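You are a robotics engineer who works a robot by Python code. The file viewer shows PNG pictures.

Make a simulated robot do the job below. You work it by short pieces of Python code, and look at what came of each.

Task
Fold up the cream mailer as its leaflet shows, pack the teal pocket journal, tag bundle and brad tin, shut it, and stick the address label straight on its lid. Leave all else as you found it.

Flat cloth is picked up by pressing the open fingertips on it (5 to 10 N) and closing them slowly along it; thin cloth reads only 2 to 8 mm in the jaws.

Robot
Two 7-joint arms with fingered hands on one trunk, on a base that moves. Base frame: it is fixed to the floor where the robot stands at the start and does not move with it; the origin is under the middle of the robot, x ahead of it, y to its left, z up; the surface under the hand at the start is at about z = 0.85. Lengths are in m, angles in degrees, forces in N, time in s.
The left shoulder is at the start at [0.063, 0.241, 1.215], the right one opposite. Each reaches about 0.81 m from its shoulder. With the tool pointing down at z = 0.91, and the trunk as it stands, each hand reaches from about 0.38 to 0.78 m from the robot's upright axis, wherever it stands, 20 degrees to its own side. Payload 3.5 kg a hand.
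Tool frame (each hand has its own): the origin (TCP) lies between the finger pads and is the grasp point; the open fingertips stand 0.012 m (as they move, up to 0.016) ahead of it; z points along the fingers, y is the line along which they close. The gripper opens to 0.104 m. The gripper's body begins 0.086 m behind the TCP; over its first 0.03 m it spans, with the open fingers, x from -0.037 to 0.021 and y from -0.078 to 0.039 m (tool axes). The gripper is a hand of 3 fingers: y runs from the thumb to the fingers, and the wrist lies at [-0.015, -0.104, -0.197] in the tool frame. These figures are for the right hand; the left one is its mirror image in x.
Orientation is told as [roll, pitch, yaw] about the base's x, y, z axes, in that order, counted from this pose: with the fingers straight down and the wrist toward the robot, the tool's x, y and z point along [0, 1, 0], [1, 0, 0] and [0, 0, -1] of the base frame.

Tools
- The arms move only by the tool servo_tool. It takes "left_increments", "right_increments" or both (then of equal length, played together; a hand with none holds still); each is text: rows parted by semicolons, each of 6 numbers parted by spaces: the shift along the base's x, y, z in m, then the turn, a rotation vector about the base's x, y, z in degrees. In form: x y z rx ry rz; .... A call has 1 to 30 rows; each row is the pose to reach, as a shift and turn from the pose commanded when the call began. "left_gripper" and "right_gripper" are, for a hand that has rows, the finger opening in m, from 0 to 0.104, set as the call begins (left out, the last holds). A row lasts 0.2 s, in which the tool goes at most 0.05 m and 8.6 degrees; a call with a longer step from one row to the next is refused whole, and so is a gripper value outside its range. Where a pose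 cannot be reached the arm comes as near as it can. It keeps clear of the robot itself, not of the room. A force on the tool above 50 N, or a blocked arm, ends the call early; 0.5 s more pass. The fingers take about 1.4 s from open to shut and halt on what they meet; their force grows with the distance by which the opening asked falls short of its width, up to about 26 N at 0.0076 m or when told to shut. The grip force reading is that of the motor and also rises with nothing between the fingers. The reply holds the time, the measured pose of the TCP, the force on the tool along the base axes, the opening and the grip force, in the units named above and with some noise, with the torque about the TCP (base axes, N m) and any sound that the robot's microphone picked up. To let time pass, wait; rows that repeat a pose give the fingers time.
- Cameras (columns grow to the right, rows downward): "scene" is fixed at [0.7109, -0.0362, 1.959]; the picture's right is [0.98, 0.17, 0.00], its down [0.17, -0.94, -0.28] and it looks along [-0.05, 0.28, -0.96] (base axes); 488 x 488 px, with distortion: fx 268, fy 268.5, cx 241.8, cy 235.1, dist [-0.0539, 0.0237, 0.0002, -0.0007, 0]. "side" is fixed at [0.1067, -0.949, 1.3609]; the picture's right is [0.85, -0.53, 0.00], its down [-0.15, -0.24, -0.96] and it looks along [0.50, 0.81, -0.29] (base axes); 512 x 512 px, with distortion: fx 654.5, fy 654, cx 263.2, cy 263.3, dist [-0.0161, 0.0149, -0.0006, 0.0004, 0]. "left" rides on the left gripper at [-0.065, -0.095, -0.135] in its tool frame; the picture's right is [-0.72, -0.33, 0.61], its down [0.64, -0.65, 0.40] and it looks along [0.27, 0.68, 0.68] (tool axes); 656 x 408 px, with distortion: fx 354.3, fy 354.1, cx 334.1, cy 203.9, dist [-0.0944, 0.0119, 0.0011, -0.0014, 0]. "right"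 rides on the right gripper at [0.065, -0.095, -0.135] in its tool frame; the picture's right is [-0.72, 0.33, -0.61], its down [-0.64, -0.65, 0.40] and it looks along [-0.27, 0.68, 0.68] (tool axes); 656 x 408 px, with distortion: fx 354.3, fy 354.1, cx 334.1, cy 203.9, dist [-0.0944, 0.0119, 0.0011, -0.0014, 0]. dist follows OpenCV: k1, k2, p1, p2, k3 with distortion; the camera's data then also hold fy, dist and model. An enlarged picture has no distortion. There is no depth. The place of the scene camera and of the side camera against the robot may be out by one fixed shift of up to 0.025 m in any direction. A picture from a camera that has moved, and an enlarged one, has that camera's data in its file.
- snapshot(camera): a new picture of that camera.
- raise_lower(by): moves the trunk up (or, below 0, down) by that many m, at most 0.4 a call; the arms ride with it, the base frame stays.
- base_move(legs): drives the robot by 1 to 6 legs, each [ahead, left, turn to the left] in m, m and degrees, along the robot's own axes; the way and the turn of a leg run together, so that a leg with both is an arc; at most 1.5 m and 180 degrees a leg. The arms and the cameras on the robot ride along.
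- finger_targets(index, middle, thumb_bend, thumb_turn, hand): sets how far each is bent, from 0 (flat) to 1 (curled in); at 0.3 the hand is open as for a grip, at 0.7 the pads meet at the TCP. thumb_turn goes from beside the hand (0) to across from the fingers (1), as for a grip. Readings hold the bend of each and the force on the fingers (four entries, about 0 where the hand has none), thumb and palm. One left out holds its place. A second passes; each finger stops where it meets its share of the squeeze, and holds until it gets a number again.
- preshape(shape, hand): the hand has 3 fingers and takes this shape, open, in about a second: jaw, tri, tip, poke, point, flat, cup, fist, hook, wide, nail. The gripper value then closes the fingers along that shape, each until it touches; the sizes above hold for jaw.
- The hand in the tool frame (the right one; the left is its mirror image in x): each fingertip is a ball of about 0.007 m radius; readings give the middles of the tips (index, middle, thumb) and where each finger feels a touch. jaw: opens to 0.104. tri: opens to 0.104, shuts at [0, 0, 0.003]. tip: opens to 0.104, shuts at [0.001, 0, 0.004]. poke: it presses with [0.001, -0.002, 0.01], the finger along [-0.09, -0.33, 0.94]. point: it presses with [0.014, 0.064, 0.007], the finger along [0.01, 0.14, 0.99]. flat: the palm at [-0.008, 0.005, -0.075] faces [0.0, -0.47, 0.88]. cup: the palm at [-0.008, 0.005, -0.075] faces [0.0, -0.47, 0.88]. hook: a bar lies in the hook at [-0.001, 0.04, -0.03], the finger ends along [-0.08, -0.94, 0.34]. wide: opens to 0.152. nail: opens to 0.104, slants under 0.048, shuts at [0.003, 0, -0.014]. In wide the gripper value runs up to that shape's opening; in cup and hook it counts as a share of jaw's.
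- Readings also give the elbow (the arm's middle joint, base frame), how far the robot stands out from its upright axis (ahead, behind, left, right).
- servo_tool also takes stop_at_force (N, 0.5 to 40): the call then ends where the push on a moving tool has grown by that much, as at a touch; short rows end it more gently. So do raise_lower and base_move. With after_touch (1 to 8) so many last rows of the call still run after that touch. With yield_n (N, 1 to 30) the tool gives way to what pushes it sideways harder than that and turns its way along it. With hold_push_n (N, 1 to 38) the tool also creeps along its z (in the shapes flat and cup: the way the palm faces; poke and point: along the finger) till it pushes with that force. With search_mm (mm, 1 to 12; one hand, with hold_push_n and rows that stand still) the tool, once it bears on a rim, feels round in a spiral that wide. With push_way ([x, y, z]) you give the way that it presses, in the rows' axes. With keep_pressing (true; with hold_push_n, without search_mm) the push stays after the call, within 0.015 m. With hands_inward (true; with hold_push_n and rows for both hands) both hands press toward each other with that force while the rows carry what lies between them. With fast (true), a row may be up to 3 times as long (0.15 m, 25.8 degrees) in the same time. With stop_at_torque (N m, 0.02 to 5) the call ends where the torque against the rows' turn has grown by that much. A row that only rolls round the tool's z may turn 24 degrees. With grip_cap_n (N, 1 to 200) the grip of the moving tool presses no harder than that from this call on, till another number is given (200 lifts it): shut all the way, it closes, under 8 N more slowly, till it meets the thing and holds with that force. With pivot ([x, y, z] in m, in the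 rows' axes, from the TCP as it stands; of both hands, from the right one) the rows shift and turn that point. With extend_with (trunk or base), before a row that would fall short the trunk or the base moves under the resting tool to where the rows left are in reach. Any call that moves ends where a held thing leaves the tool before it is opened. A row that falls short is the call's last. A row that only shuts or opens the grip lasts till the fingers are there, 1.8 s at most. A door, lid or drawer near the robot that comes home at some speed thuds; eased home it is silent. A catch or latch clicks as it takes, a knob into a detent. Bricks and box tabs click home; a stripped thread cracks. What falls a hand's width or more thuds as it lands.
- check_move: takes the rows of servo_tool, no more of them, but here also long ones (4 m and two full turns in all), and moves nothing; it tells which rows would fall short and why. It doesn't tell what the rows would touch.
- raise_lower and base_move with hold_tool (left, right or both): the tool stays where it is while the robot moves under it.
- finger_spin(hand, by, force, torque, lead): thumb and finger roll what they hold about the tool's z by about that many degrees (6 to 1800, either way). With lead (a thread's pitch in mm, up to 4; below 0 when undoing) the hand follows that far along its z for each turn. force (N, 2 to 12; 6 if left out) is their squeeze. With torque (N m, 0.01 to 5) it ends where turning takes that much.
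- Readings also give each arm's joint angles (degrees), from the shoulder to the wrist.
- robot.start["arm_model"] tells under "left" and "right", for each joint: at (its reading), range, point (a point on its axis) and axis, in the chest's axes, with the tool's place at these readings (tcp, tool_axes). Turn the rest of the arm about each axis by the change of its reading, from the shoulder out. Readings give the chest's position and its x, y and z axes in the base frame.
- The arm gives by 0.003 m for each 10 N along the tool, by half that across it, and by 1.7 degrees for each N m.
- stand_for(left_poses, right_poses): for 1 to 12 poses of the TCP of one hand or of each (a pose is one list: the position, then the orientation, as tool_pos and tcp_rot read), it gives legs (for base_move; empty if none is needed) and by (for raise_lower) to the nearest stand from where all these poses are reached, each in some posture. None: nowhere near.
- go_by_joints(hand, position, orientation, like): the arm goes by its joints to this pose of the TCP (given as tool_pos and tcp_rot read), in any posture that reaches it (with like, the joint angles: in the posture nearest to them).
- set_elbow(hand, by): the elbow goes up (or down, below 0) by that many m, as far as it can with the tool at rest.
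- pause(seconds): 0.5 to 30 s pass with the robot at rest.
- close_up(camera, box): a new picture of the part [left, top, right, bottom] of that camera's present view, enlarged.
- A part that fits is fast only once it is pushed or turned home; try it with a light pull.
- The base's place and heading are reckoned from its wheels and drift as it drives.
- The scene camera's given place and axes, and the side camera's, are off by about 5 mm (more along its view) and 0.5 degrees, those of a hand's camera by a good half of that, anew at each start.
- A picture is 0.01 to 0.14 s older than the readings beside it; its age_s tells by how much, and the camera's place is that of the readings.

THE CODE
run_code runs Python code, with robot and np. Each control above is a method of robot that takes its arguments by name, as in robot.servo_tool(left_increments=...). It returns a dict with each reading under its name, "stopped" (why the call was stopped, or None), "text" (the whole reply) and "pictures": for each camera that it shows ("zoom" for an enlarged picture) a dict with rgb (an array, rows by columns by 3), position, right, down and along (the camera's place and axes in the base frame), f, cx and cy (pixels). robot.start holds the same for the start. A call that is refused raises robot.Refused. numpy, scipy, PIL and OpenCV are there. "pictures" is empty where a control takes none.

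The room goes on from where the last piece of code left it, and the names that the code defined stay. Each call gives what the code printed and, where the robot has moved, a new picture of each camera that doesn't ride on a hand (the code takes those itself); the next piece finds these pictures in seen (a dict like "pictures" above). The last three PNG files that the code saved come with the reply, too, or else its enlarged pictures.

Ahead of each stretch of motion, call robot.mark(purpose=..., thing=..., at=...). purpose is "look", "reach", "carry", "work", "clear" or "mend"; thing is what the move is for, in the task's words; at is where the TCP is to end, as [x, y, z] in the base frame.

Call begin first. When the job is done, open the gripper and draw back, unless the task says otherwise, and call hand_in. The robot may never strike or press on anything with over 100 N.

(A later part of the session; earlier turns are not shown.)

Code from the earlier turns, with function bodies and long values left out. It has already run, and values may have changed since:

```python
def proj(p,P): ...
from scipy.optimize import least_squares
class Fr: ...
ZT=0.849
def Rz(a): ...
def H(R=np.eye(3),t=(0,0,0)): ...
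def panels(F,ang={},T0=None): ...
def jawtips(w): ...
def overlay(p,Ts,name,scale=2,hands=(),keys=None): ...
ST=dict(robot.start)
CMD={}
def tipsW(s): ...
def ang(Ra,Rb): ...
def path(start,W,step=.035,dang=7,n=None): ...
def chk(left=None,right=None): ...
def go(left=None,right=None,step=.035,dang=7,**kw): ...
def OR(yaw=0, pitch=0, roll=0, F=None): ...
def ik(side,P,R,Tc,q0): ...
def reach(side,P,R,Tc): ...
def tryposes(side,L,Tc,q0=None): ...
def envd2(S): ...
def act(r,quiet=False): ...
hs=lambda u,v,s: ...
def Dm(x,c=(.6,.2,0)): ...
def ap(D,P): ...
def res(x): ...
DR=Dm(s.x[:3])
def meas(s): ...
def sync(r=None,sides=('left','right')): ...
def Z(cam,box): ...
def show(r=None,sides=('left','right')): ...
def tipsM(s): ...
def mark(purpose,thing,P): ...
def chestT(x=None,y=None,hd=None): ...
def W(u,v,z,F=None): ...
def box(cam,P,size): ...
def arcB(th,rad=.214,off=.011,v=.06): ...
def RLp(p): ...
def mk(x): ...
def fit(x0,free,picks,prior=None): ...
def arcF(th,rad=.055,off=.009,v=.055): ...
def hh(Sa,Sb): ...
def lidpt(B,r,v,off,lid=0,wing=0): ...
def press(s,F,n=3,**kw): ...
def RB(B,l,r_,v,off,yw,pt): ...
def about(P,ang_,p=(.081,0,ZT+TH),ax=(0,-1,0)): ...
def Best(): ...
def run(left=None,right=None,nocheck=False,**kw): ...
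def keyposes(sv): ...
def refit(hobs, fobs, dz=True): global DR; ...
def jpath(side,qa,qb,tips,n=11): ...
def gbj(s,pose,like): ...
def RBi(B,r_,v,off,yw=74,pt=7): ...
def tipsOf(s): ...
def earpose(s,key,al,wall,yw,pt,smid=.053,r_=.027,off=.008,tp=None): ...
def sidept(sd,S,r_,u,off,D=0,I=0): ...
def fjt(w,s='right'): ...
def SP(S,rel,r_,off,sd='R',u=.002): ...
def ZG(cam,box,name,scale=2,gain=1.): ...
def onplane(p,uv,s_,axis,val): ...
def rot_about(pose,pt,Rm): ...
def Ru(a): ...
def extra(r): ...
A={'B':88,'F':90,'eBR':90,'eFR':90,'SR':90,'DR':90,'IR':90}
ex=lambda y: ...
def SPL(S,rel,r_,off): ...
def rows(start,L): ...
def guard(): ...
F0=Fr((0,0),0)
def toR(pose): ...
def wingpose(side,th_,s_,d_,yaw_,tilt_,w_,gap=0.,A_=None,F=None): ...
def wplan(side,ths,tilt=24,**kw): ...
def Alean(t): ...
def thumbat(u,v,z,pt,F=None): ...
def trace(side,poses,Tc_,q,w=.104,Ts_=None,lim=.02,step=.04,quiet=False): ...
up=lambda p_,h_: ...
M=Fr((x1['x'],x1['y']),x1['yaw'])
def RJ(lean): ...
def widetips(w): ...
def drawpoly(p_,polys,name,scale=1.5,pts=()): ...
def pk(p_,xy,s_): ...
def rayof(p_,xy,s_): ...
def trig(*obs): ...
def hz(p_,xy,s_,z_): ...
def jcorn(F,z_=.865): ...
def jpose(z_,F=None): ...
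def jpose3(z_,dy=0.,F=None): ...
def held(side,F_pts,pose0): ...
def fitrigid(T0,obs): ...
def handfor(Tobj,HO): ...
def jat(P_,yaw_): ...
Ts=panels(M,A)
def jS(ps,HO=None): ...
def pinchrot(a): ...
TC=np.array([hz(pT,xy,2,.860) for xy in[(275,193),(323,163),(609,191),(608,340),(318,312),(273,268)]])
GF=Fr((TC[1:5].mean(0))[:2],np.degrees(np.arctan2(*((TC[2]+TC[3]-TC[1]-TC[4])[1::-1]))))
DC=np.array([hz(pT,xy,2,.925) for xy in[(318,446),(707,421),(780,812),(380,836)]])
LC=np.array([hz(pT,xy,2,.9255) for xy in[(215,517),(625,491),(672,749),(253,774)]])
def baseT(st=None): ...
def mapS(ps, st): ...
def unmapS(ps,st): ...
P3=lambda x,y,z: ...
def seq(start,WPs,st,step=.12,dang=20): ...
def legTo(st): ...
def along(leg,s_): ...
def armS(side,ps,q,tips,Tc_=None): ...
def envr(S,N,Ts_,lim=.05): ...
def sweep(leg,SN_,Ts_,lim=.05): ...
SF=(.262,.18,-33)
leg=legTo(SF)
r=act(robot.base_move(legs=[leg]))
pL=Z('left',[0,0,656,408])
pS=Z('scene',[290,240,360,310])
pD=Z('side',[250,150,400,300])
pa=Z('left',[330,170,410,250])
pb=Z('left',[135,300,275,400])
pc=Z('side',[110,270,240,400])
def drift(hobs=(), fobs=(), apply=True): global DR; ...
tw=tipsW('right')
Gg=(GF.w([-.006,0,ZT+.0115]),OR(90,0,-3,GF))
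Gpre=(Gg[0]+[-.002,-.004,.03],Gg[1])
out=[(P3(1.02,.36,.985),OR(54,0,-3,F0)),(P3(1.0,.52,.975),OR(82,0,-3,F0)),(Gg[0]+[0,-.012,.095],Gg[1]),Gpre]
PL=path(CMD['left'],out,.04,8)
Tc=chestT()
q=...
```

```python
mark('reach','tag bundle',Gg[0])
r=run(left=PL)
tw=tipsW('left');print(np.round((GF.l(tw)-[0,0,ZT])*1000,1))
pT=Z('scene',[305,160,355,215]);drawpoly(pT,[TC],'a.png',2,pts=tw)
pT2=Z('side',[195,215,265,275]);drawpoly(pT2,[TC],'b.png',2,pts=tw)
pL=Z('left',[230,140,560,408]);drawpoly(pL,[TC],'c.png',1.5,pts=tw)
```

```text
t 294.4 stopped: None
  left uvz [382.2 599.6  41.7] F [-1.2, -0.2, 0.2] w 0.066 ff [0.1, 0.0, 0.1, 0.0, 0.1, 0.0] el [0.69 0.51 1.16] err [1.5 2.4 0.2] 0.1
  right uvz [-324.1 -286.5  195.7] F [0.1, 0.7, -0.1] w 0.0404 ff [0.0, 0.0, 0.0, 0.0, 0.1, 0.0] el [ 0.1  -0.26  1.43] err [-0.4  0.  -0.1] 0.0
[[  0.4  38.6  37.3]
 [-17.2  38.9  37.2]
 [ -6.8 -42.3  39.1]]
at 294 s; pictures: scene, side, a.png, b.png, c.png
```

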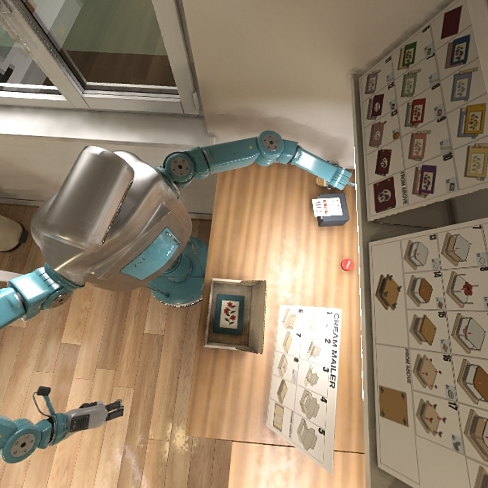

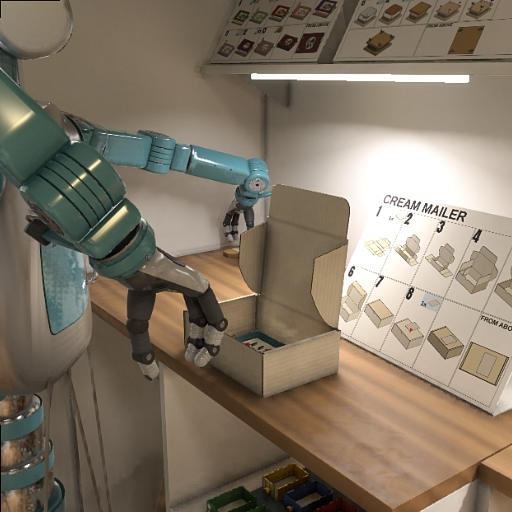

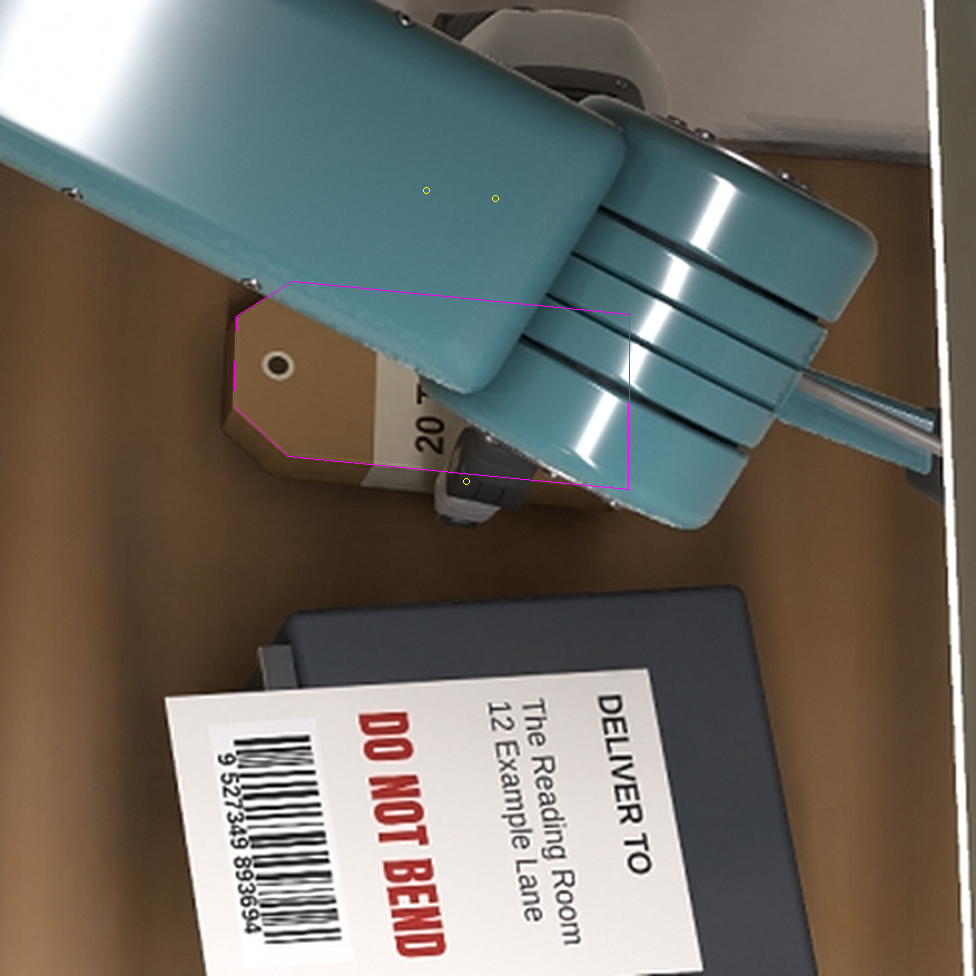

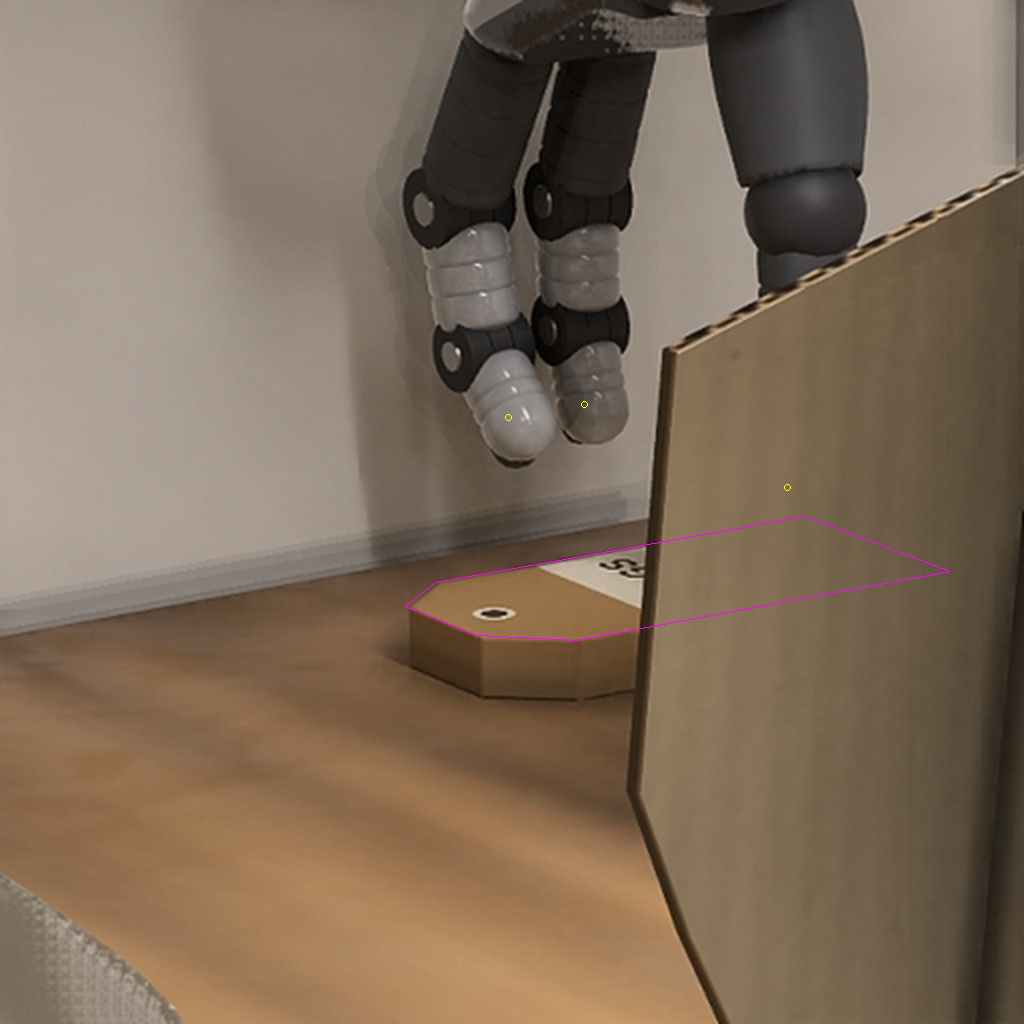

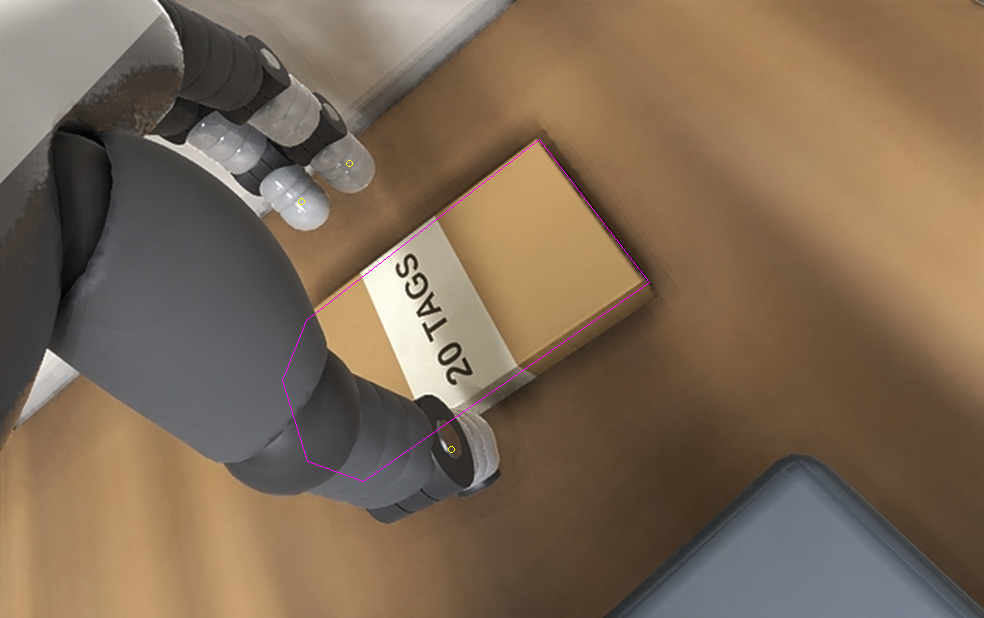

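```python
sync(sides=('left',))
Rg=OR(90,1.2,-3,GF)
r=go(left=[(GF.w([-.0055,.001,ZT+.019]),Rg)],step=.012,quiet=True)
r=go(left=[(GF.w([-.0055,.001,ZT+.009]),Rg)],step=.004,stop_at_force=2.5,ok=True)
print(np.round((GF.l(tipsW('left'))-[0,0,ZT])*1000,1))
```

```text
t 296.4 stopped: stopped in row 3 (left hand): the force on the tool changed by as much as was asked; the commanded pose now lies on the row's line, as far along as the tool got
   left_touch [None, None, [0.0051, -0.0431, 0.0101]]
   stopped in row 3 (left hand) the force on the tool changed by as much as was asked; the commanded pose now lies on the row's line, as far along as the tool got
  left uvz [383.2 603.7  12.1] F [0.6, 0.1, 1.2] w 0.0661 ff [0.0, 0.2, 0.1, 0.1, 0.4, 0.0] el [0.7  0.5  1.15] err [0. 0. 0.] 0.0
  right uvz [-324.  -286.5  195.6] F [-0.8, -0.3, -0.3] w 0.0404 ff [0.0, 0.1, 0.0, 0.1, 0.0, 0.0] el [ 0.1  -0.26  1.43] err [-0.3  0.  -0.2] 0.1
[[  1.4  42.8   8.3]
 [-16.2  43.1   8.3]
 [ -5.9 -38.1   8.8]]
at 296 s; pictures: scene, side
```

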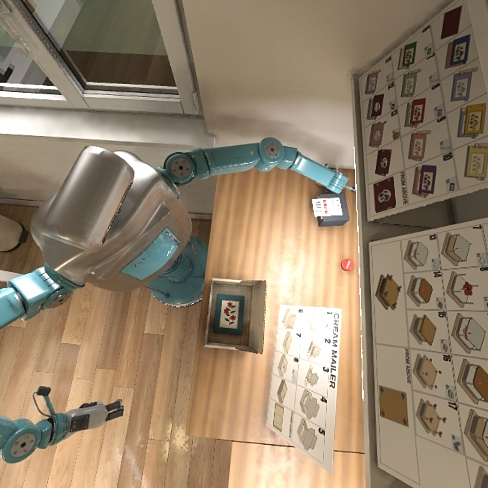

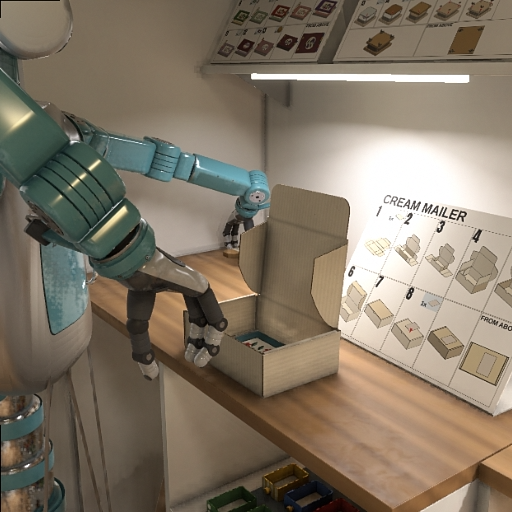

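```python
Pa,Ra=CMD['left']
r=run(left=[(Pa+[0,-.001,0],Ra)],lg=.03,grip_cap_n=10)
print(np.round((GF.l(tipsW('left'))-[0,0,ZT])*1000,1),ST['left_grasp_force'])
GH=meas('left');HG=np.linalg.inv(H(GH[1],GH[0]))@H(GF.R,GF.w([0,0,ZT+.0057]))
TCl=GF.l(TC)-[0,0,ZT+.0057]
mark('carry','tag bundle',W(0,-.02,.031))
Pa,Ra=CMD['left']
r=run(left=[(Pa+[0,0,.008],Ra),(Pa+[0,-.001,.022],Ra),(Pa+[-.001,-.002,.045],Ra)])
print(ST['left_grasp_force'],ST['left_fingertips'])
pL=Z('left',[230,140,560,408]);drawpoly(pL,[ap(H(*meas('left')[::-1])@HG,TCl)],'c.png',1.5,pts=tipsW('left'))
pT2=Z('side',[195,205,265,265]);drawpoly(pT2,[ap(H(*meas('left')[::-1])@HG,TCl)],'b.png',2,pts=tipsW('left'))
```

```text
t 297.1 stopped: None
   left_touch [[-0.0064, 0.0224, 0.0042], [0.012, 0.0242, 0.0073], [0.0014, -0.0301, 0.0056]]
  left uvz [384.2 600.1  11.3] F [0.5, -1.7, 3.1] w 0.0455 ff [1.8, 3.6, 0.0, 0.0, 5.9, 0.0] el [0.7  0.5  1.15] err [ 1.3 -2.5 -0.8] 0.0
  right uvz [-324.2 -286.8  195.7] F [0.9, -0.2, 0.0] w 0.0404 ff [0.0, 0.0, 0.1, 0.0, 0.0, 0.0] el [ 0.1  -0.26  1.43] err [-0.5 -0.3 -0.1] 0.1
[[  1.   27.4   9. ]
 [-15.5  27.4   7.5]
 [ -5.1 -34.    6.5]] 6.3
t 298.2 stopped: None
   left_touch [[-0.0057, 0.0227, 0.0044], [0.0102, 0.0229, 0.0034], [-0.0001, -0.0268, 0.0032]]
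  left uvz [383.6 598.6  57.5] F [0.8, 0.1, 0.0] w 0.0437 ff [6.5, 3.9, 0.0, 0.0, 10.3, 0.0] el [0.69 0.51 1.17] err [ 1.9 -2.   0.4] 0.0
  right uvz [-323.9 -286.6  195.7] F [0.4, -0.2, 0.0] w 0.0404 ff [0.1, 0.1, 0.0, 0.1, 0.0, 0.0] el [ 0.1  -0.26  1.43] err [-0.2 -0.1 -0.1] 0.0
9.6 [[-0.006, 0.0265, 0.0043], [0.0111, 0.0284, 0.0037], [0.0001, -0.0333, 0.0033]]
at 298 s; pictures: scene, side, c.png, b.png
```

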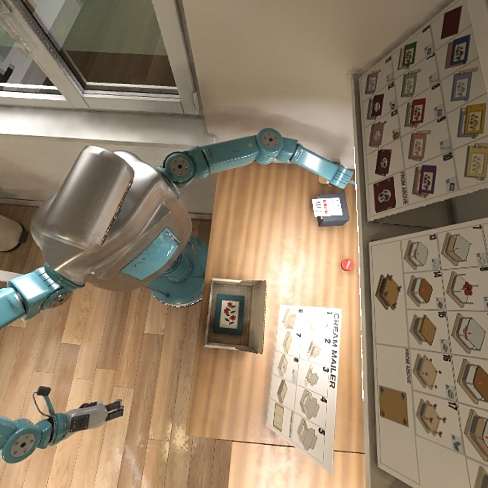

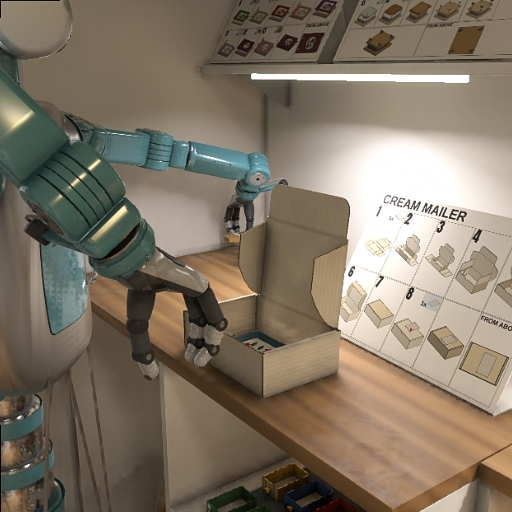

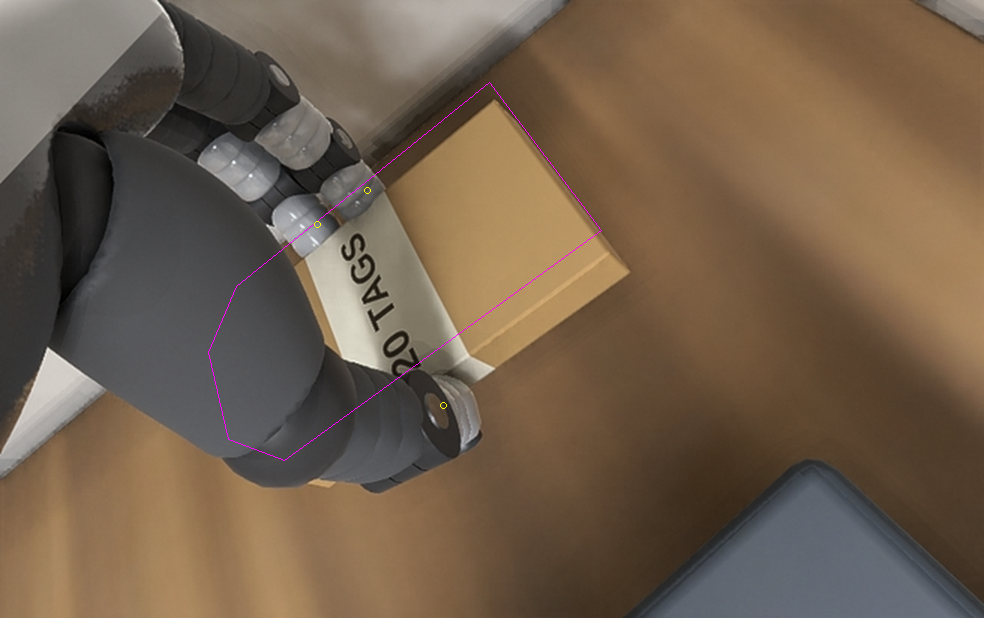

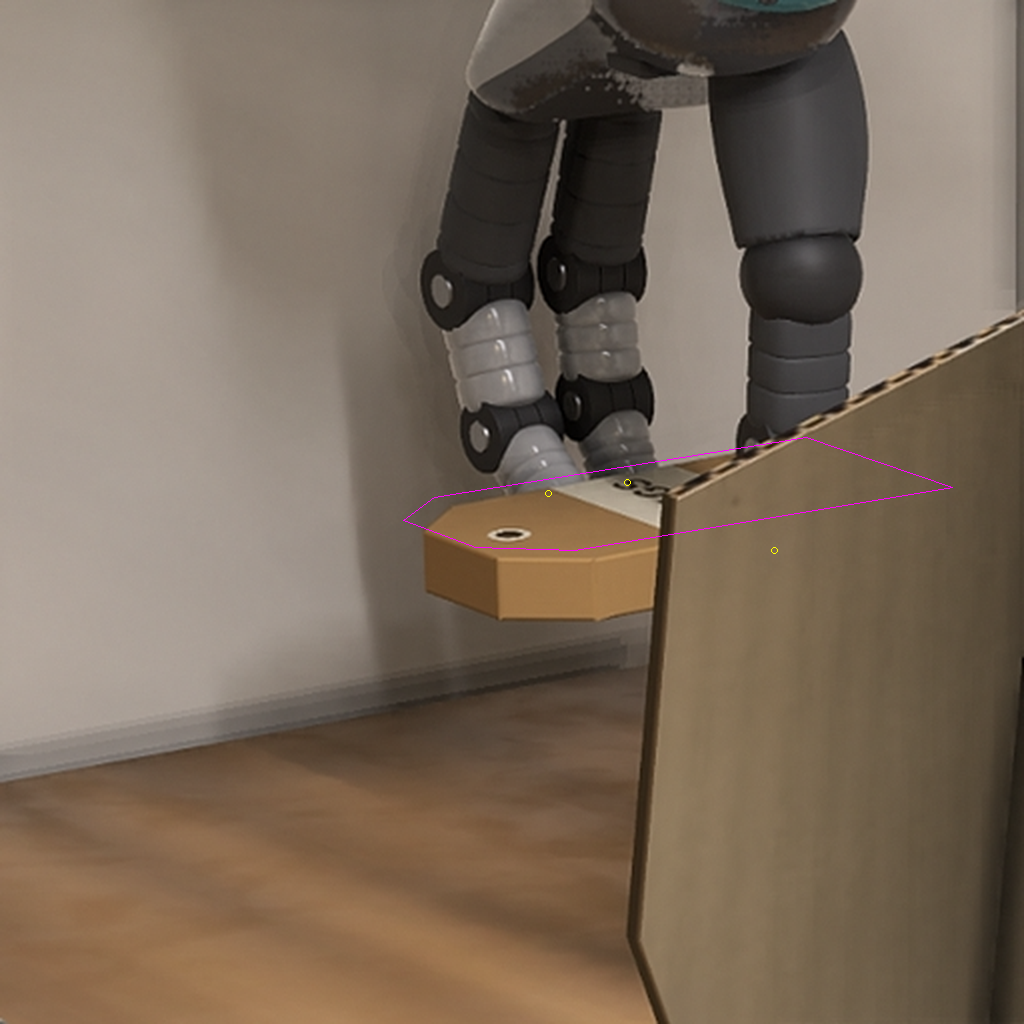

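```python
sync(sides=('left',))
HG=H(np.eye(3),(0,-.004,.0015))@HG
B2=(P3(.90,.33,.982),OR(42,0,-3,F0))
W1=[(P3(.981,.592,.955),CMD['left'][1]),(P3(.985,.52,.982),OR(82,0,-3,F0)),(P3(.96,.40,.984),OR(58,0,-3,F0)),B2]
PL=path(CMD['left'],W1,.04,8);Tc=chestT();q=ST['left_joint angles']
for ps in PL:
    q,e,el=ik('left',*ps,Tc,q);print(ps[0].round(3),el.round(2),reach('left',*ps,Tc)[0],envr(*armS('left',ps,q,jawtips(.046)),Ts,.05))
qB=q.copy()
def gat(u,v,z,yaw_): return handfor(H(Rz(M.yaw+yaw_),W(u,v,z)),HG)
for SN in [(.12,.07,-15),(.13,.06,-20)]:
    leg=legTo(SN);print(SN,leg)
    sweep(leg,armS('left',B2,qB,jawtips(.046)),Ts,.06)
    A2=unmapS(B2,SN);Tc2=chestT(*SN);q=qB
    W2=[(W(-.035,.20,.13),OR(15,0,-6)),(W(-.04,.09,.125),OR(0,0,-6)),gat(-.005,-.02,.095,-90),gat(0,-.024,.05,-90),gat(0,-.024,.025,-90)]
    for ps in path(A2,W2,.05,8):
        q,e,el=ik('left',*ps,Tc2,q);print('   ',np.round((M.l(ps[0])-[0,0,ZT])*1000),np.round(q[3:]),round(e,3),el.round(2),reach('left',*ps,Tc2)[0],envr(*armS('left',ps,q,jawtips(.046),Tc2),Ts,.025))
    print(chk(left=path(CMD['left'],W1,.08,15)+seq(A2,W2,SN,.04,8)))
```

```text
[0.981 0.596 0.945] [0.69 0.53 1.18] 0.542 {'wall': ('middle', 26), 'disp': ('thumb', 42)}
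[0.982 0.571 0.97 ] [0.69 0.54 1.19] 0.526 {'wall': ('middle', 49), 'disp': ('thumb', 41)}
[0.985 0.534 0.981] [0.69 0.53 1.19] 0.512 {'disp': ('thumb', 45)}
[0.984 0.496 0.983] [0.69 0.53 1.19] 0.495 {'disp': ('thumb', 47)}
[0.977 0.458 0.984] [0.69 0.53 1.19] 0.475 {'disp': ('middle', 47)}
[0.967 0.42  0.984] [0.69 0.53 1.19] 0.454 {'disp': ('middle', 47)}
[0.953 0.385 0.984] [0.69 0.53 1.19] 0.432 {'disp': ('middle', 47)}
[0.929 0.355 0.983] [0.69 0.53 1.19] 0.403 {'disp': ('index', 48)}
[0.9   0.33  0.982] [0.69 0.53 1.19] 0.371 {}
(0.12, 0.07, -15) [-0.0801, -0.1669, 18.2]
   0.0 [0.261 0.189] {}
   0.2 [0.23  0.169] {'wall': ('arm', 49)}
   0.4 [0.2   0.147] {'wall': ('arm', 42)}
   0.6 [0.172 0.123] {'wall': ('arm', 37)}
   0.8 [0.145 0.097] {'wall': ('arm', 36)}
   1.0 [0.12 0.07] {'wall': ('arm', 39)}
    [ 40. 393. 134.] [ 121.   49. -101.  113.] 0.0 [0.42 0.53 1.19] 0.336 {}
    [ 16. 354. 134.] [ 128.   48. -103.  115.] 0.0 [0.43 0.52 1.18] 0.308 {}
    [ -5. 313. 133.] [ 133.   47. -104.  116.] 0.0 [0.44 0.51 1.18] 0.287 {}
    [-21. 269. 132.] [ 135.   45. -105.  115.] 0.0 [0.46 0.49 1.17] 0.277 {}
    [-32. 225. 131.] [ 135.   44. -105.  114.] 0.0 [0.49 0.46 1.16] 0.277 {}
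    [-37. 180. 129.] [ 132.   43. -104.  111.] 0.0 [0.5  0.43 1.16] 0.289 {}
    [-39. 134. 128.] [ 127.   42. -103.  108.] 0.0 [0.52 0.39 1.15] 0.309 {}
    [-40.  87. 125.] [121.  41. -99. 104.] 0.0 [0.53 0.36 1.15] 0.335 {'wL': ('middle', 10)}
    [-30.  43. 120.] [111.  41. -99. 103.] 0.0 [0.54 0.31 1.15] 0.376 {}
    [-12.   1. 112.] [ 99.  40. -96. 100.] 0.0 [0.54 0.27 1.15] 0.423 {}
    [  2. -18.  78.] [ 89.  37. -91.  98.] 0.0 [0.53 0.24 1.14] 0.454 {}
    [  3. -19.  32.] [ 85.  33. -86. 100.] 0.0 [0.52 0.24 1.11] 0.467 {'table': ('thumb', 21), 'base': ('thumb', 18), 'F': ('thumb', 22), 'B': ('middle', 22), 'lid': ('middle', 24)}
every row is in reach
left fingertips at the last pose, as now bent (base frame): [[0.759, -0.112, 0.877], [0.763, -0.096, 0.876], [0.702, -0.093, 0.876]]
(0.13, 0.06, -20) [-0.0591, -0.1743, 13.2]
   0.0 [0.261 0.189] {}
   0.2 [0.232 0.166] {}
   0.4 [0.205 0.141] {}
   0.6 [0.179 0.115] {}
   0.8 [0.154 0.088] {}
   1.0 [0.13 0.06] {}
    [ 59. 340. 134.] [ 124.   49. -101.  114.] 0.0 [0.46 0.5  1.19] 0.326 {}
    [ 23. 308. 133.] [ 133.   48. -103.  116.] 0.0 [0.46 0.5  1.19] 0.287 {}
    [ -7. 272. 132.] [ 139.   47. -104.  118.] 0.0 [0.48 0.48 1.18] 0.259 {}
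    [-28. 233. 131.] [ 142.   45. -106.  118.] 0.0 [0.5  0.46 1.17] 0.246 {}
    [-36. 190. 130.] [ 141.   43. -105.  115.] 0.0 [0.52 0.43 1.16] 0.251 {}
    [-39. 142. 128.] [ 136.   42. -105.  112.] 0.0 [0.54 0.4  1.16] 0.27 {}
    [-40.  94. 125.] [ 131.   41. -103.  108.] 0.0 [0.55 0.36 1.15] 0.295 {'wL': ('middle', 10)}
    [-31.  47. 121.] [ 121.   41. -103.  107.] 0.0 [0.56 0.31 1.15] 0.337 {}
    [-13.   4. 113.] [ 109.   40. -100.  104.] 0.0 [0.57 0.27 1.15] 0.385 {}
    [  2. -18.  80.] [100.  37. -96. 103.] 0.0 [0.56 0.24 1.13] 0.419 {}
    [  3. -19.  32.] [ 95.  32. -91. 104.] 0.0 [0.55 0.24 1.11] 0.433 {'table': ('thumb', 21), 'base': ('thumb', 18), 'F': ('thumb', 22), 'B': ('middle', 22), 'lid': ('middle', 24)}
every row is in reach
left fingertips at the last pose, as now bent (base frame): [[0.775, -0.055, 0.877], [0.778, -0.039, 0.876], [0.716, -0.042, 0.876]]
at 298 s; pictures: scene, side
```

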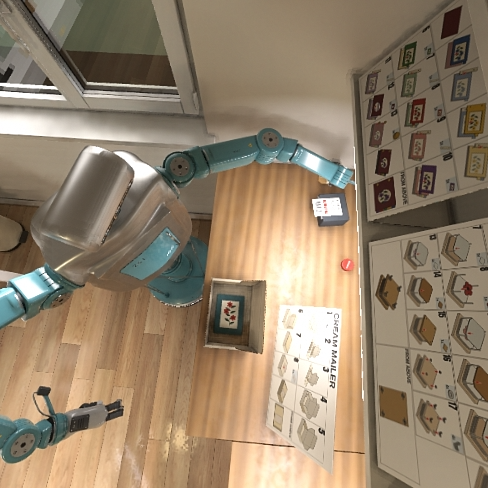

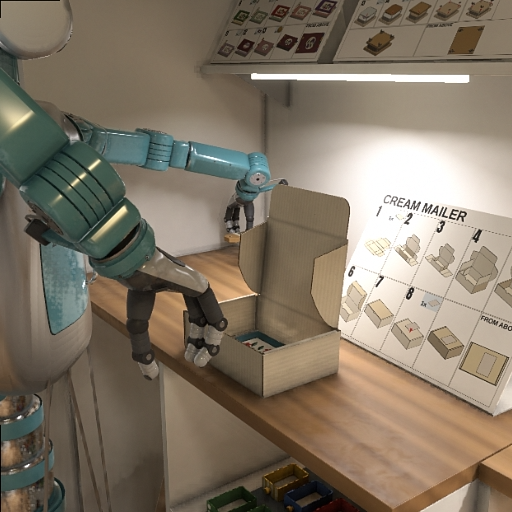

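```python
SN=(.11,.06,-17)
B2=(P3(.925,.305,.982),OR(40,0,-3,F0))
W1=[(P3(.981,.592,.955),CMD['left'][1]),(P3(.987,.52,.982),OR(82,0,-3,F0)),(P3(.972,.40,.984),OR(58,0,-3,F0)),B2]
r=go(left=W1,step=.04,dang=8)
leg=legTo(SN);print(leg)
sweep(leg,armS('left',meas('left'),ST['left_joint angles'],jawtips(.046)),Ts,.07)
sweep(leg,armS('right',meas('right'),ST['right_joint angles'],jawtips(.04)),Ts,.07)
pL=Z('left',[230,140,560,408]);drawpoly(pL,[ap(H(*meas('left')[::-1])@HG,TCl)],'c.png',1.5,pts=tipsW('left'))
```

```text
t 300.5 stopped: None
   left_touch [[-0.0067, 0.0219, 0.0044], [0.0114, 0.0233, 0.0042], [0.0012, -0.0275, 0.0025]]
  left uvz [298.7 312.8 132.2] F [-1.0, 0.1, -0.9] w 0.0432 ff [6.0, 4.4, 0.0, 0.1, 10.4, 0.1] el [0.69 0.51 1.19] err [-0.4  2.5 -0.8] 0.3
  right uvz [-323.8 -286.8  195.5] F [0.4, 0.8, 0.0] w 0.0404 ff [0.0, 0.1, 0.1, 0.0, 0.0, 0.1] el [ 0.1  -0.26  1.43] err [-0.1 -0.2 -0.3] 0.1
[-0.0819, -0.1814, 16.2]
   0.0 [0.261 0.189] {'disp': ('middle', 65)}
   0.2 [0.228 0.167] {}
   0.4 [0.196 0.143] {}
   0.6 [0.166 0.117] {}
   0.8 [0.137 0.089] {}
   1.0 [0.11 0.06] {}
   0.0 [0.261 0.189] {}
   0.2 [0.228 0.167] {}
   0.4 [0.196 0.143] {}
   0.6 [0.166 0.117] {}
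   0.8 [0.137 0.089] {}
   1.0 [0.11 0.06] {}
at 301 s; pictures: scene, side, c.png
```

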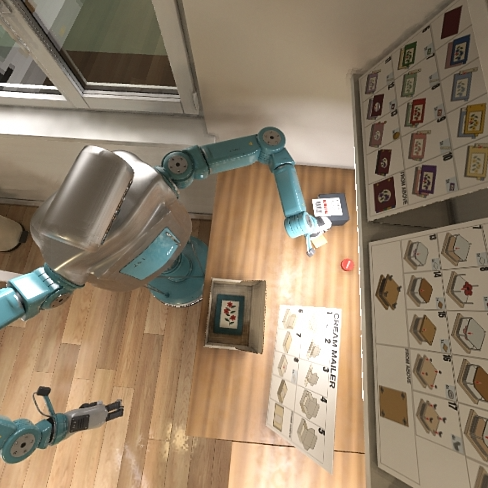

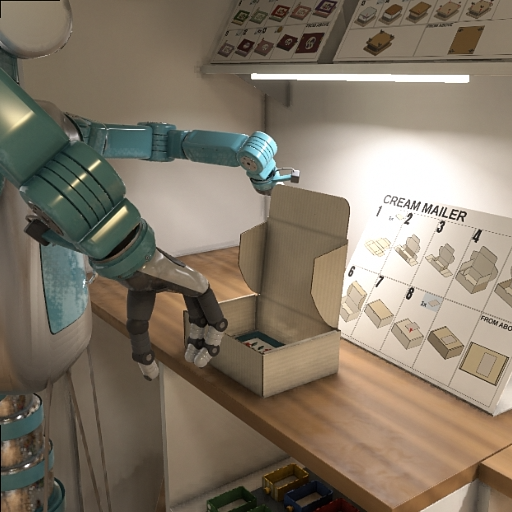

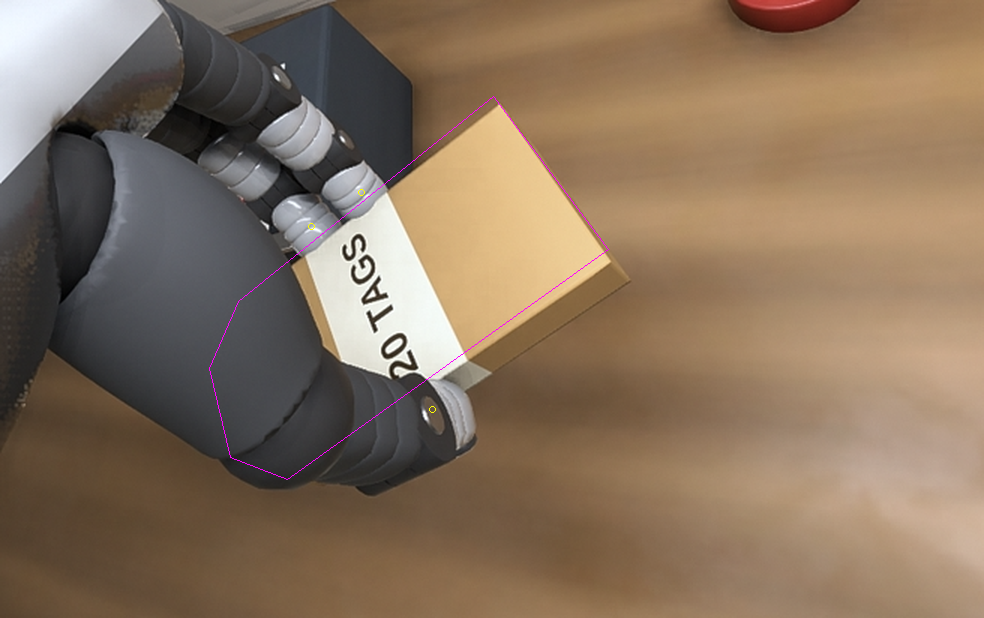

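```python
r=act(robot.base_move(legs=[leg]));sync()
print(ST['robot x, y, heading'],baseT()[:2,3],extra(r),ST['left_grasp_force'])
pL=Z('left',[0,0,656,408]);overlay(pL,panels(M,A),'a.png',1.5,keys=['lid','wL','SL','tuck'])
pc=Z('side',[60,130,260,330]);drawpoly(pc,[],'b.png',2,pts=list(tipsW('left'))+list(tipsW('right')))
ps_=Z('scene',[90,170,300,430]);drawpoly(ps_,[],'c.png',2,pts=list(tipsW('left'))+list(tipsW('right')))
```

```text
t 302.4 stopped: None
   left_touch [[-0.0061, 0.0233, 0.0039], [0.0104, 0.0233, 0.0044], [-0.0007, -0.0261, 0.0024]]
  left uvz [ 98.1 368.9 133.4] F [-0.3, 0.6, -0.8] w 0.0431 ff [6.3, 3.8, 0.1, 0.0, 9.8, 0.0] el [0.45 0.47 1.19] err [-205.3   39.9    0.4] 15.0
  right uvz [-348.7 -370.6  196.7] F [-0.1, -0.2, -0.2] w 0.0404 ff [0.1, 0.0, 0.0, 0.0, 0.1, 0.1] el [ 0.07 -0.41  1.43] err [-17.2 -85.9   0.9] 14.9
[0.108, 0.0455, -17.8] [0.1098 0.0566] [] 10.5
at 302 s; pictures: scene, side, a.png, b.png, c.png
```

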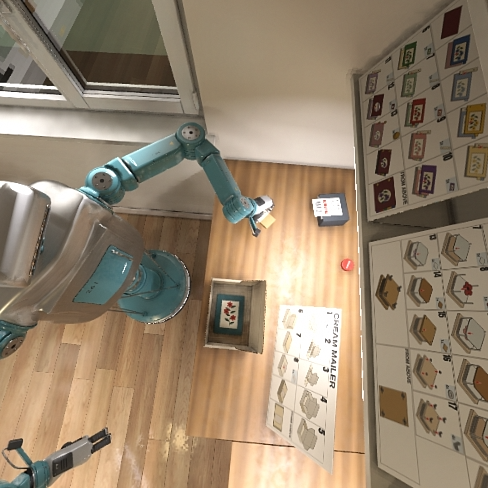

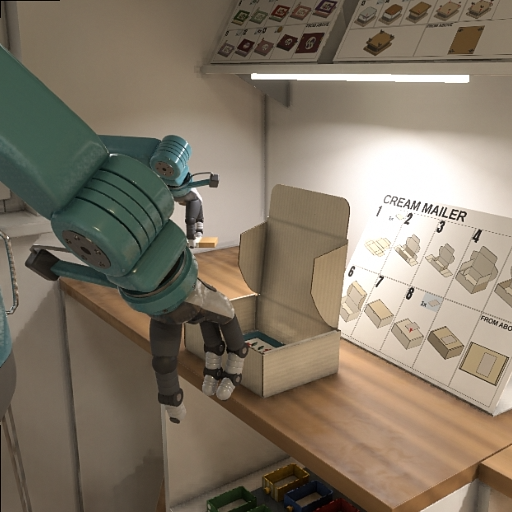

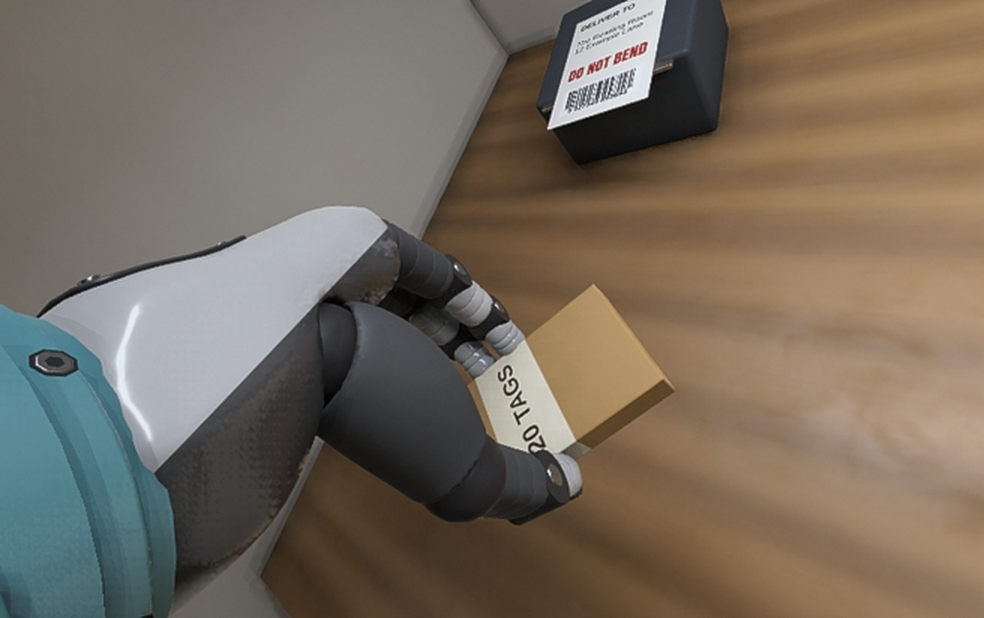

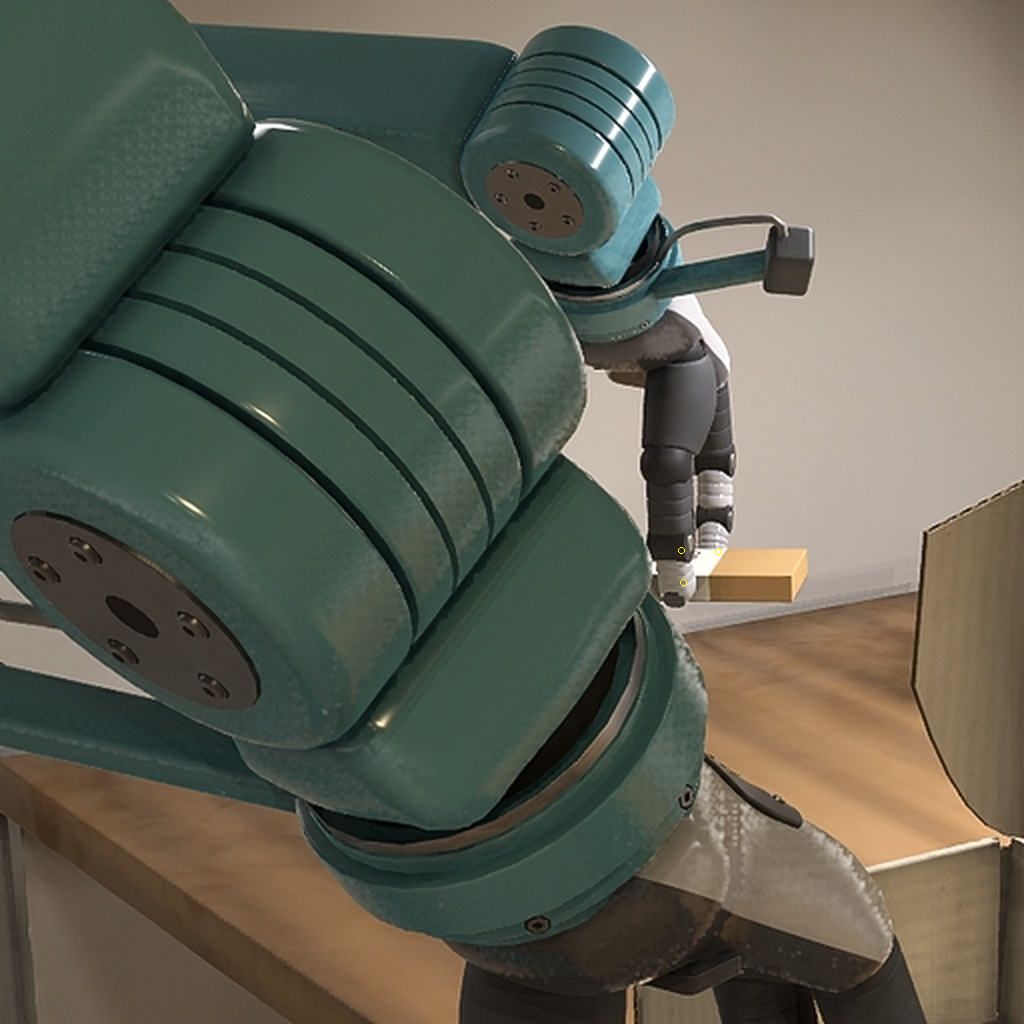

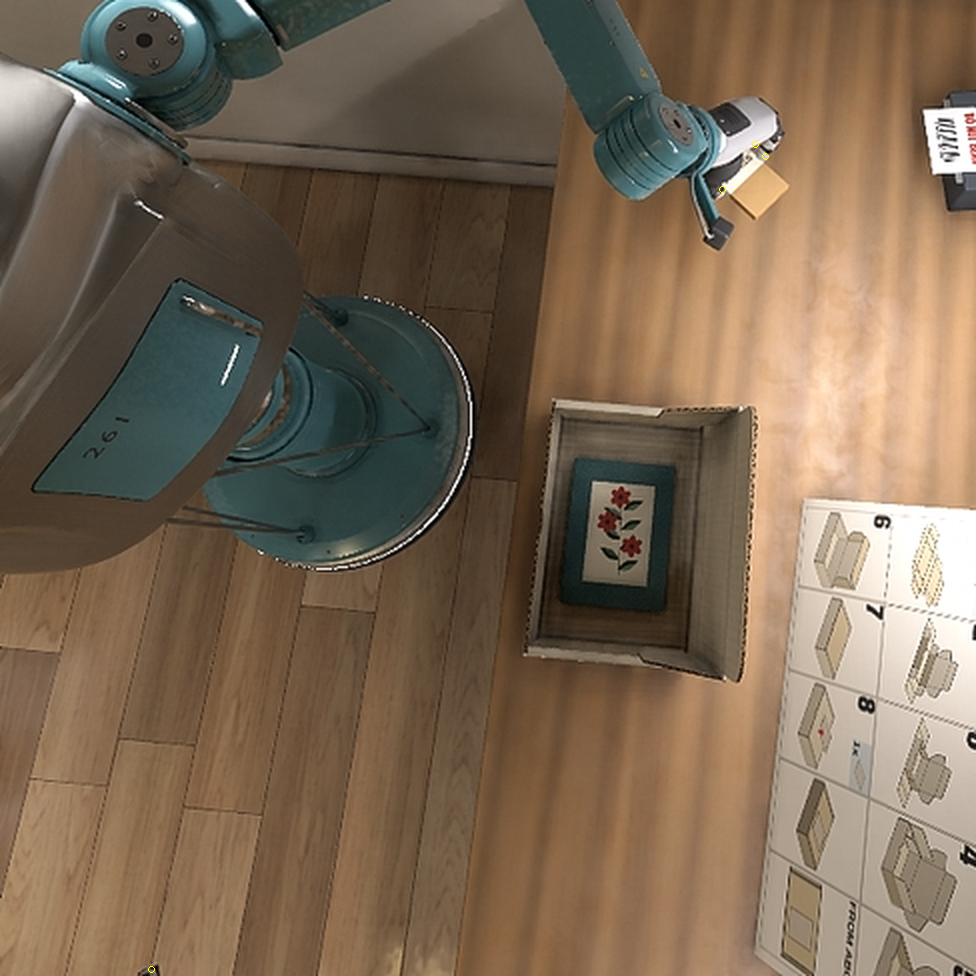

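```python
tw=tipsW('left')
drift([(pL,(548,130),1.5,LC[0]),(pL,(650,98),1.5,LC[3])],[(pc,(676,583),2,tw[2])])
W2=[(W(-.035,.215,.13),OR(17,0,-6)),(W(-.054,.10,.125),OR(0,0,-6)),gat(-.015,-.015,.105,-90),gat(.01,-.032,.07,-90),gat(.012,-.032,.042,-90)]
PL=path(CMD['left'],W2,.04,8);Tc=chestT();q=ST['left_joint angles']
for ps in PL:
    q,e,el=ik('left',*ps,Tc,q);print(envr(*armS('left',ps,q,jawtips(.046)),Ts,.025),end='')
r=run(left=PL)
pL=Z('left',[160,100,600,408]);drawpoly(pL,[ap(H(*meas('left')[::-1])@HG,TCl),jcorn(Fr(W(0,-.002,0)[:2],M.yaw-90),ZT+.019)],'c.png',1.5,pts=tipsW('left'))
pS=Z('scene',[190,265,280,355]);drawpoly(pS,[ap(H(*meas('left')[::-1])@HG,TCl),jcorn(Fr(W(0,-.002,0)[:2],M.yaw-90),ZT+.019)],'a.png',2,pts=tipsW('left'))
```

```text
drift mm,mm,deg [-1.53  8.34 -0.3 ] res [0.4 1.3 1.7]
{}{}{}{}{}{}{}{}{'wL': ('middle', 24)}{}{}{}{'lid': ('middle', 21)}{'B': ('middle', 13), 'lid': ('middle', 12)}t 305.8 stopped: None
   left_touch [[-0.0063, 0.0232, 0.004], [0.0107, 0.0229, 0.0036], [-0.0001, -0.0267, 0.0028]]
  left uvz [ 15.4 -26.9  48.7] F [-0.4, 0.1, -0.1] w 0.0428 ff [6.0, 3.8, 0.0, 0.0, 9.8, 0.0] el [0.53 0.22 1.12] err [ 0.4  0.4 -0.5] 0.2
  right uvz [-352.2 -363.3  196.9] F [0.6, -0.2, 0.6] w 0.0404 ff [0.0, 0.1, 0.1, 0.0, 0.0, 0.1] el [ 0.06 -0.41  1.43] err [-0.  -0.2  0.2] 0.1
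at 306 s; pictures: scene, side, c.png, a.png
```

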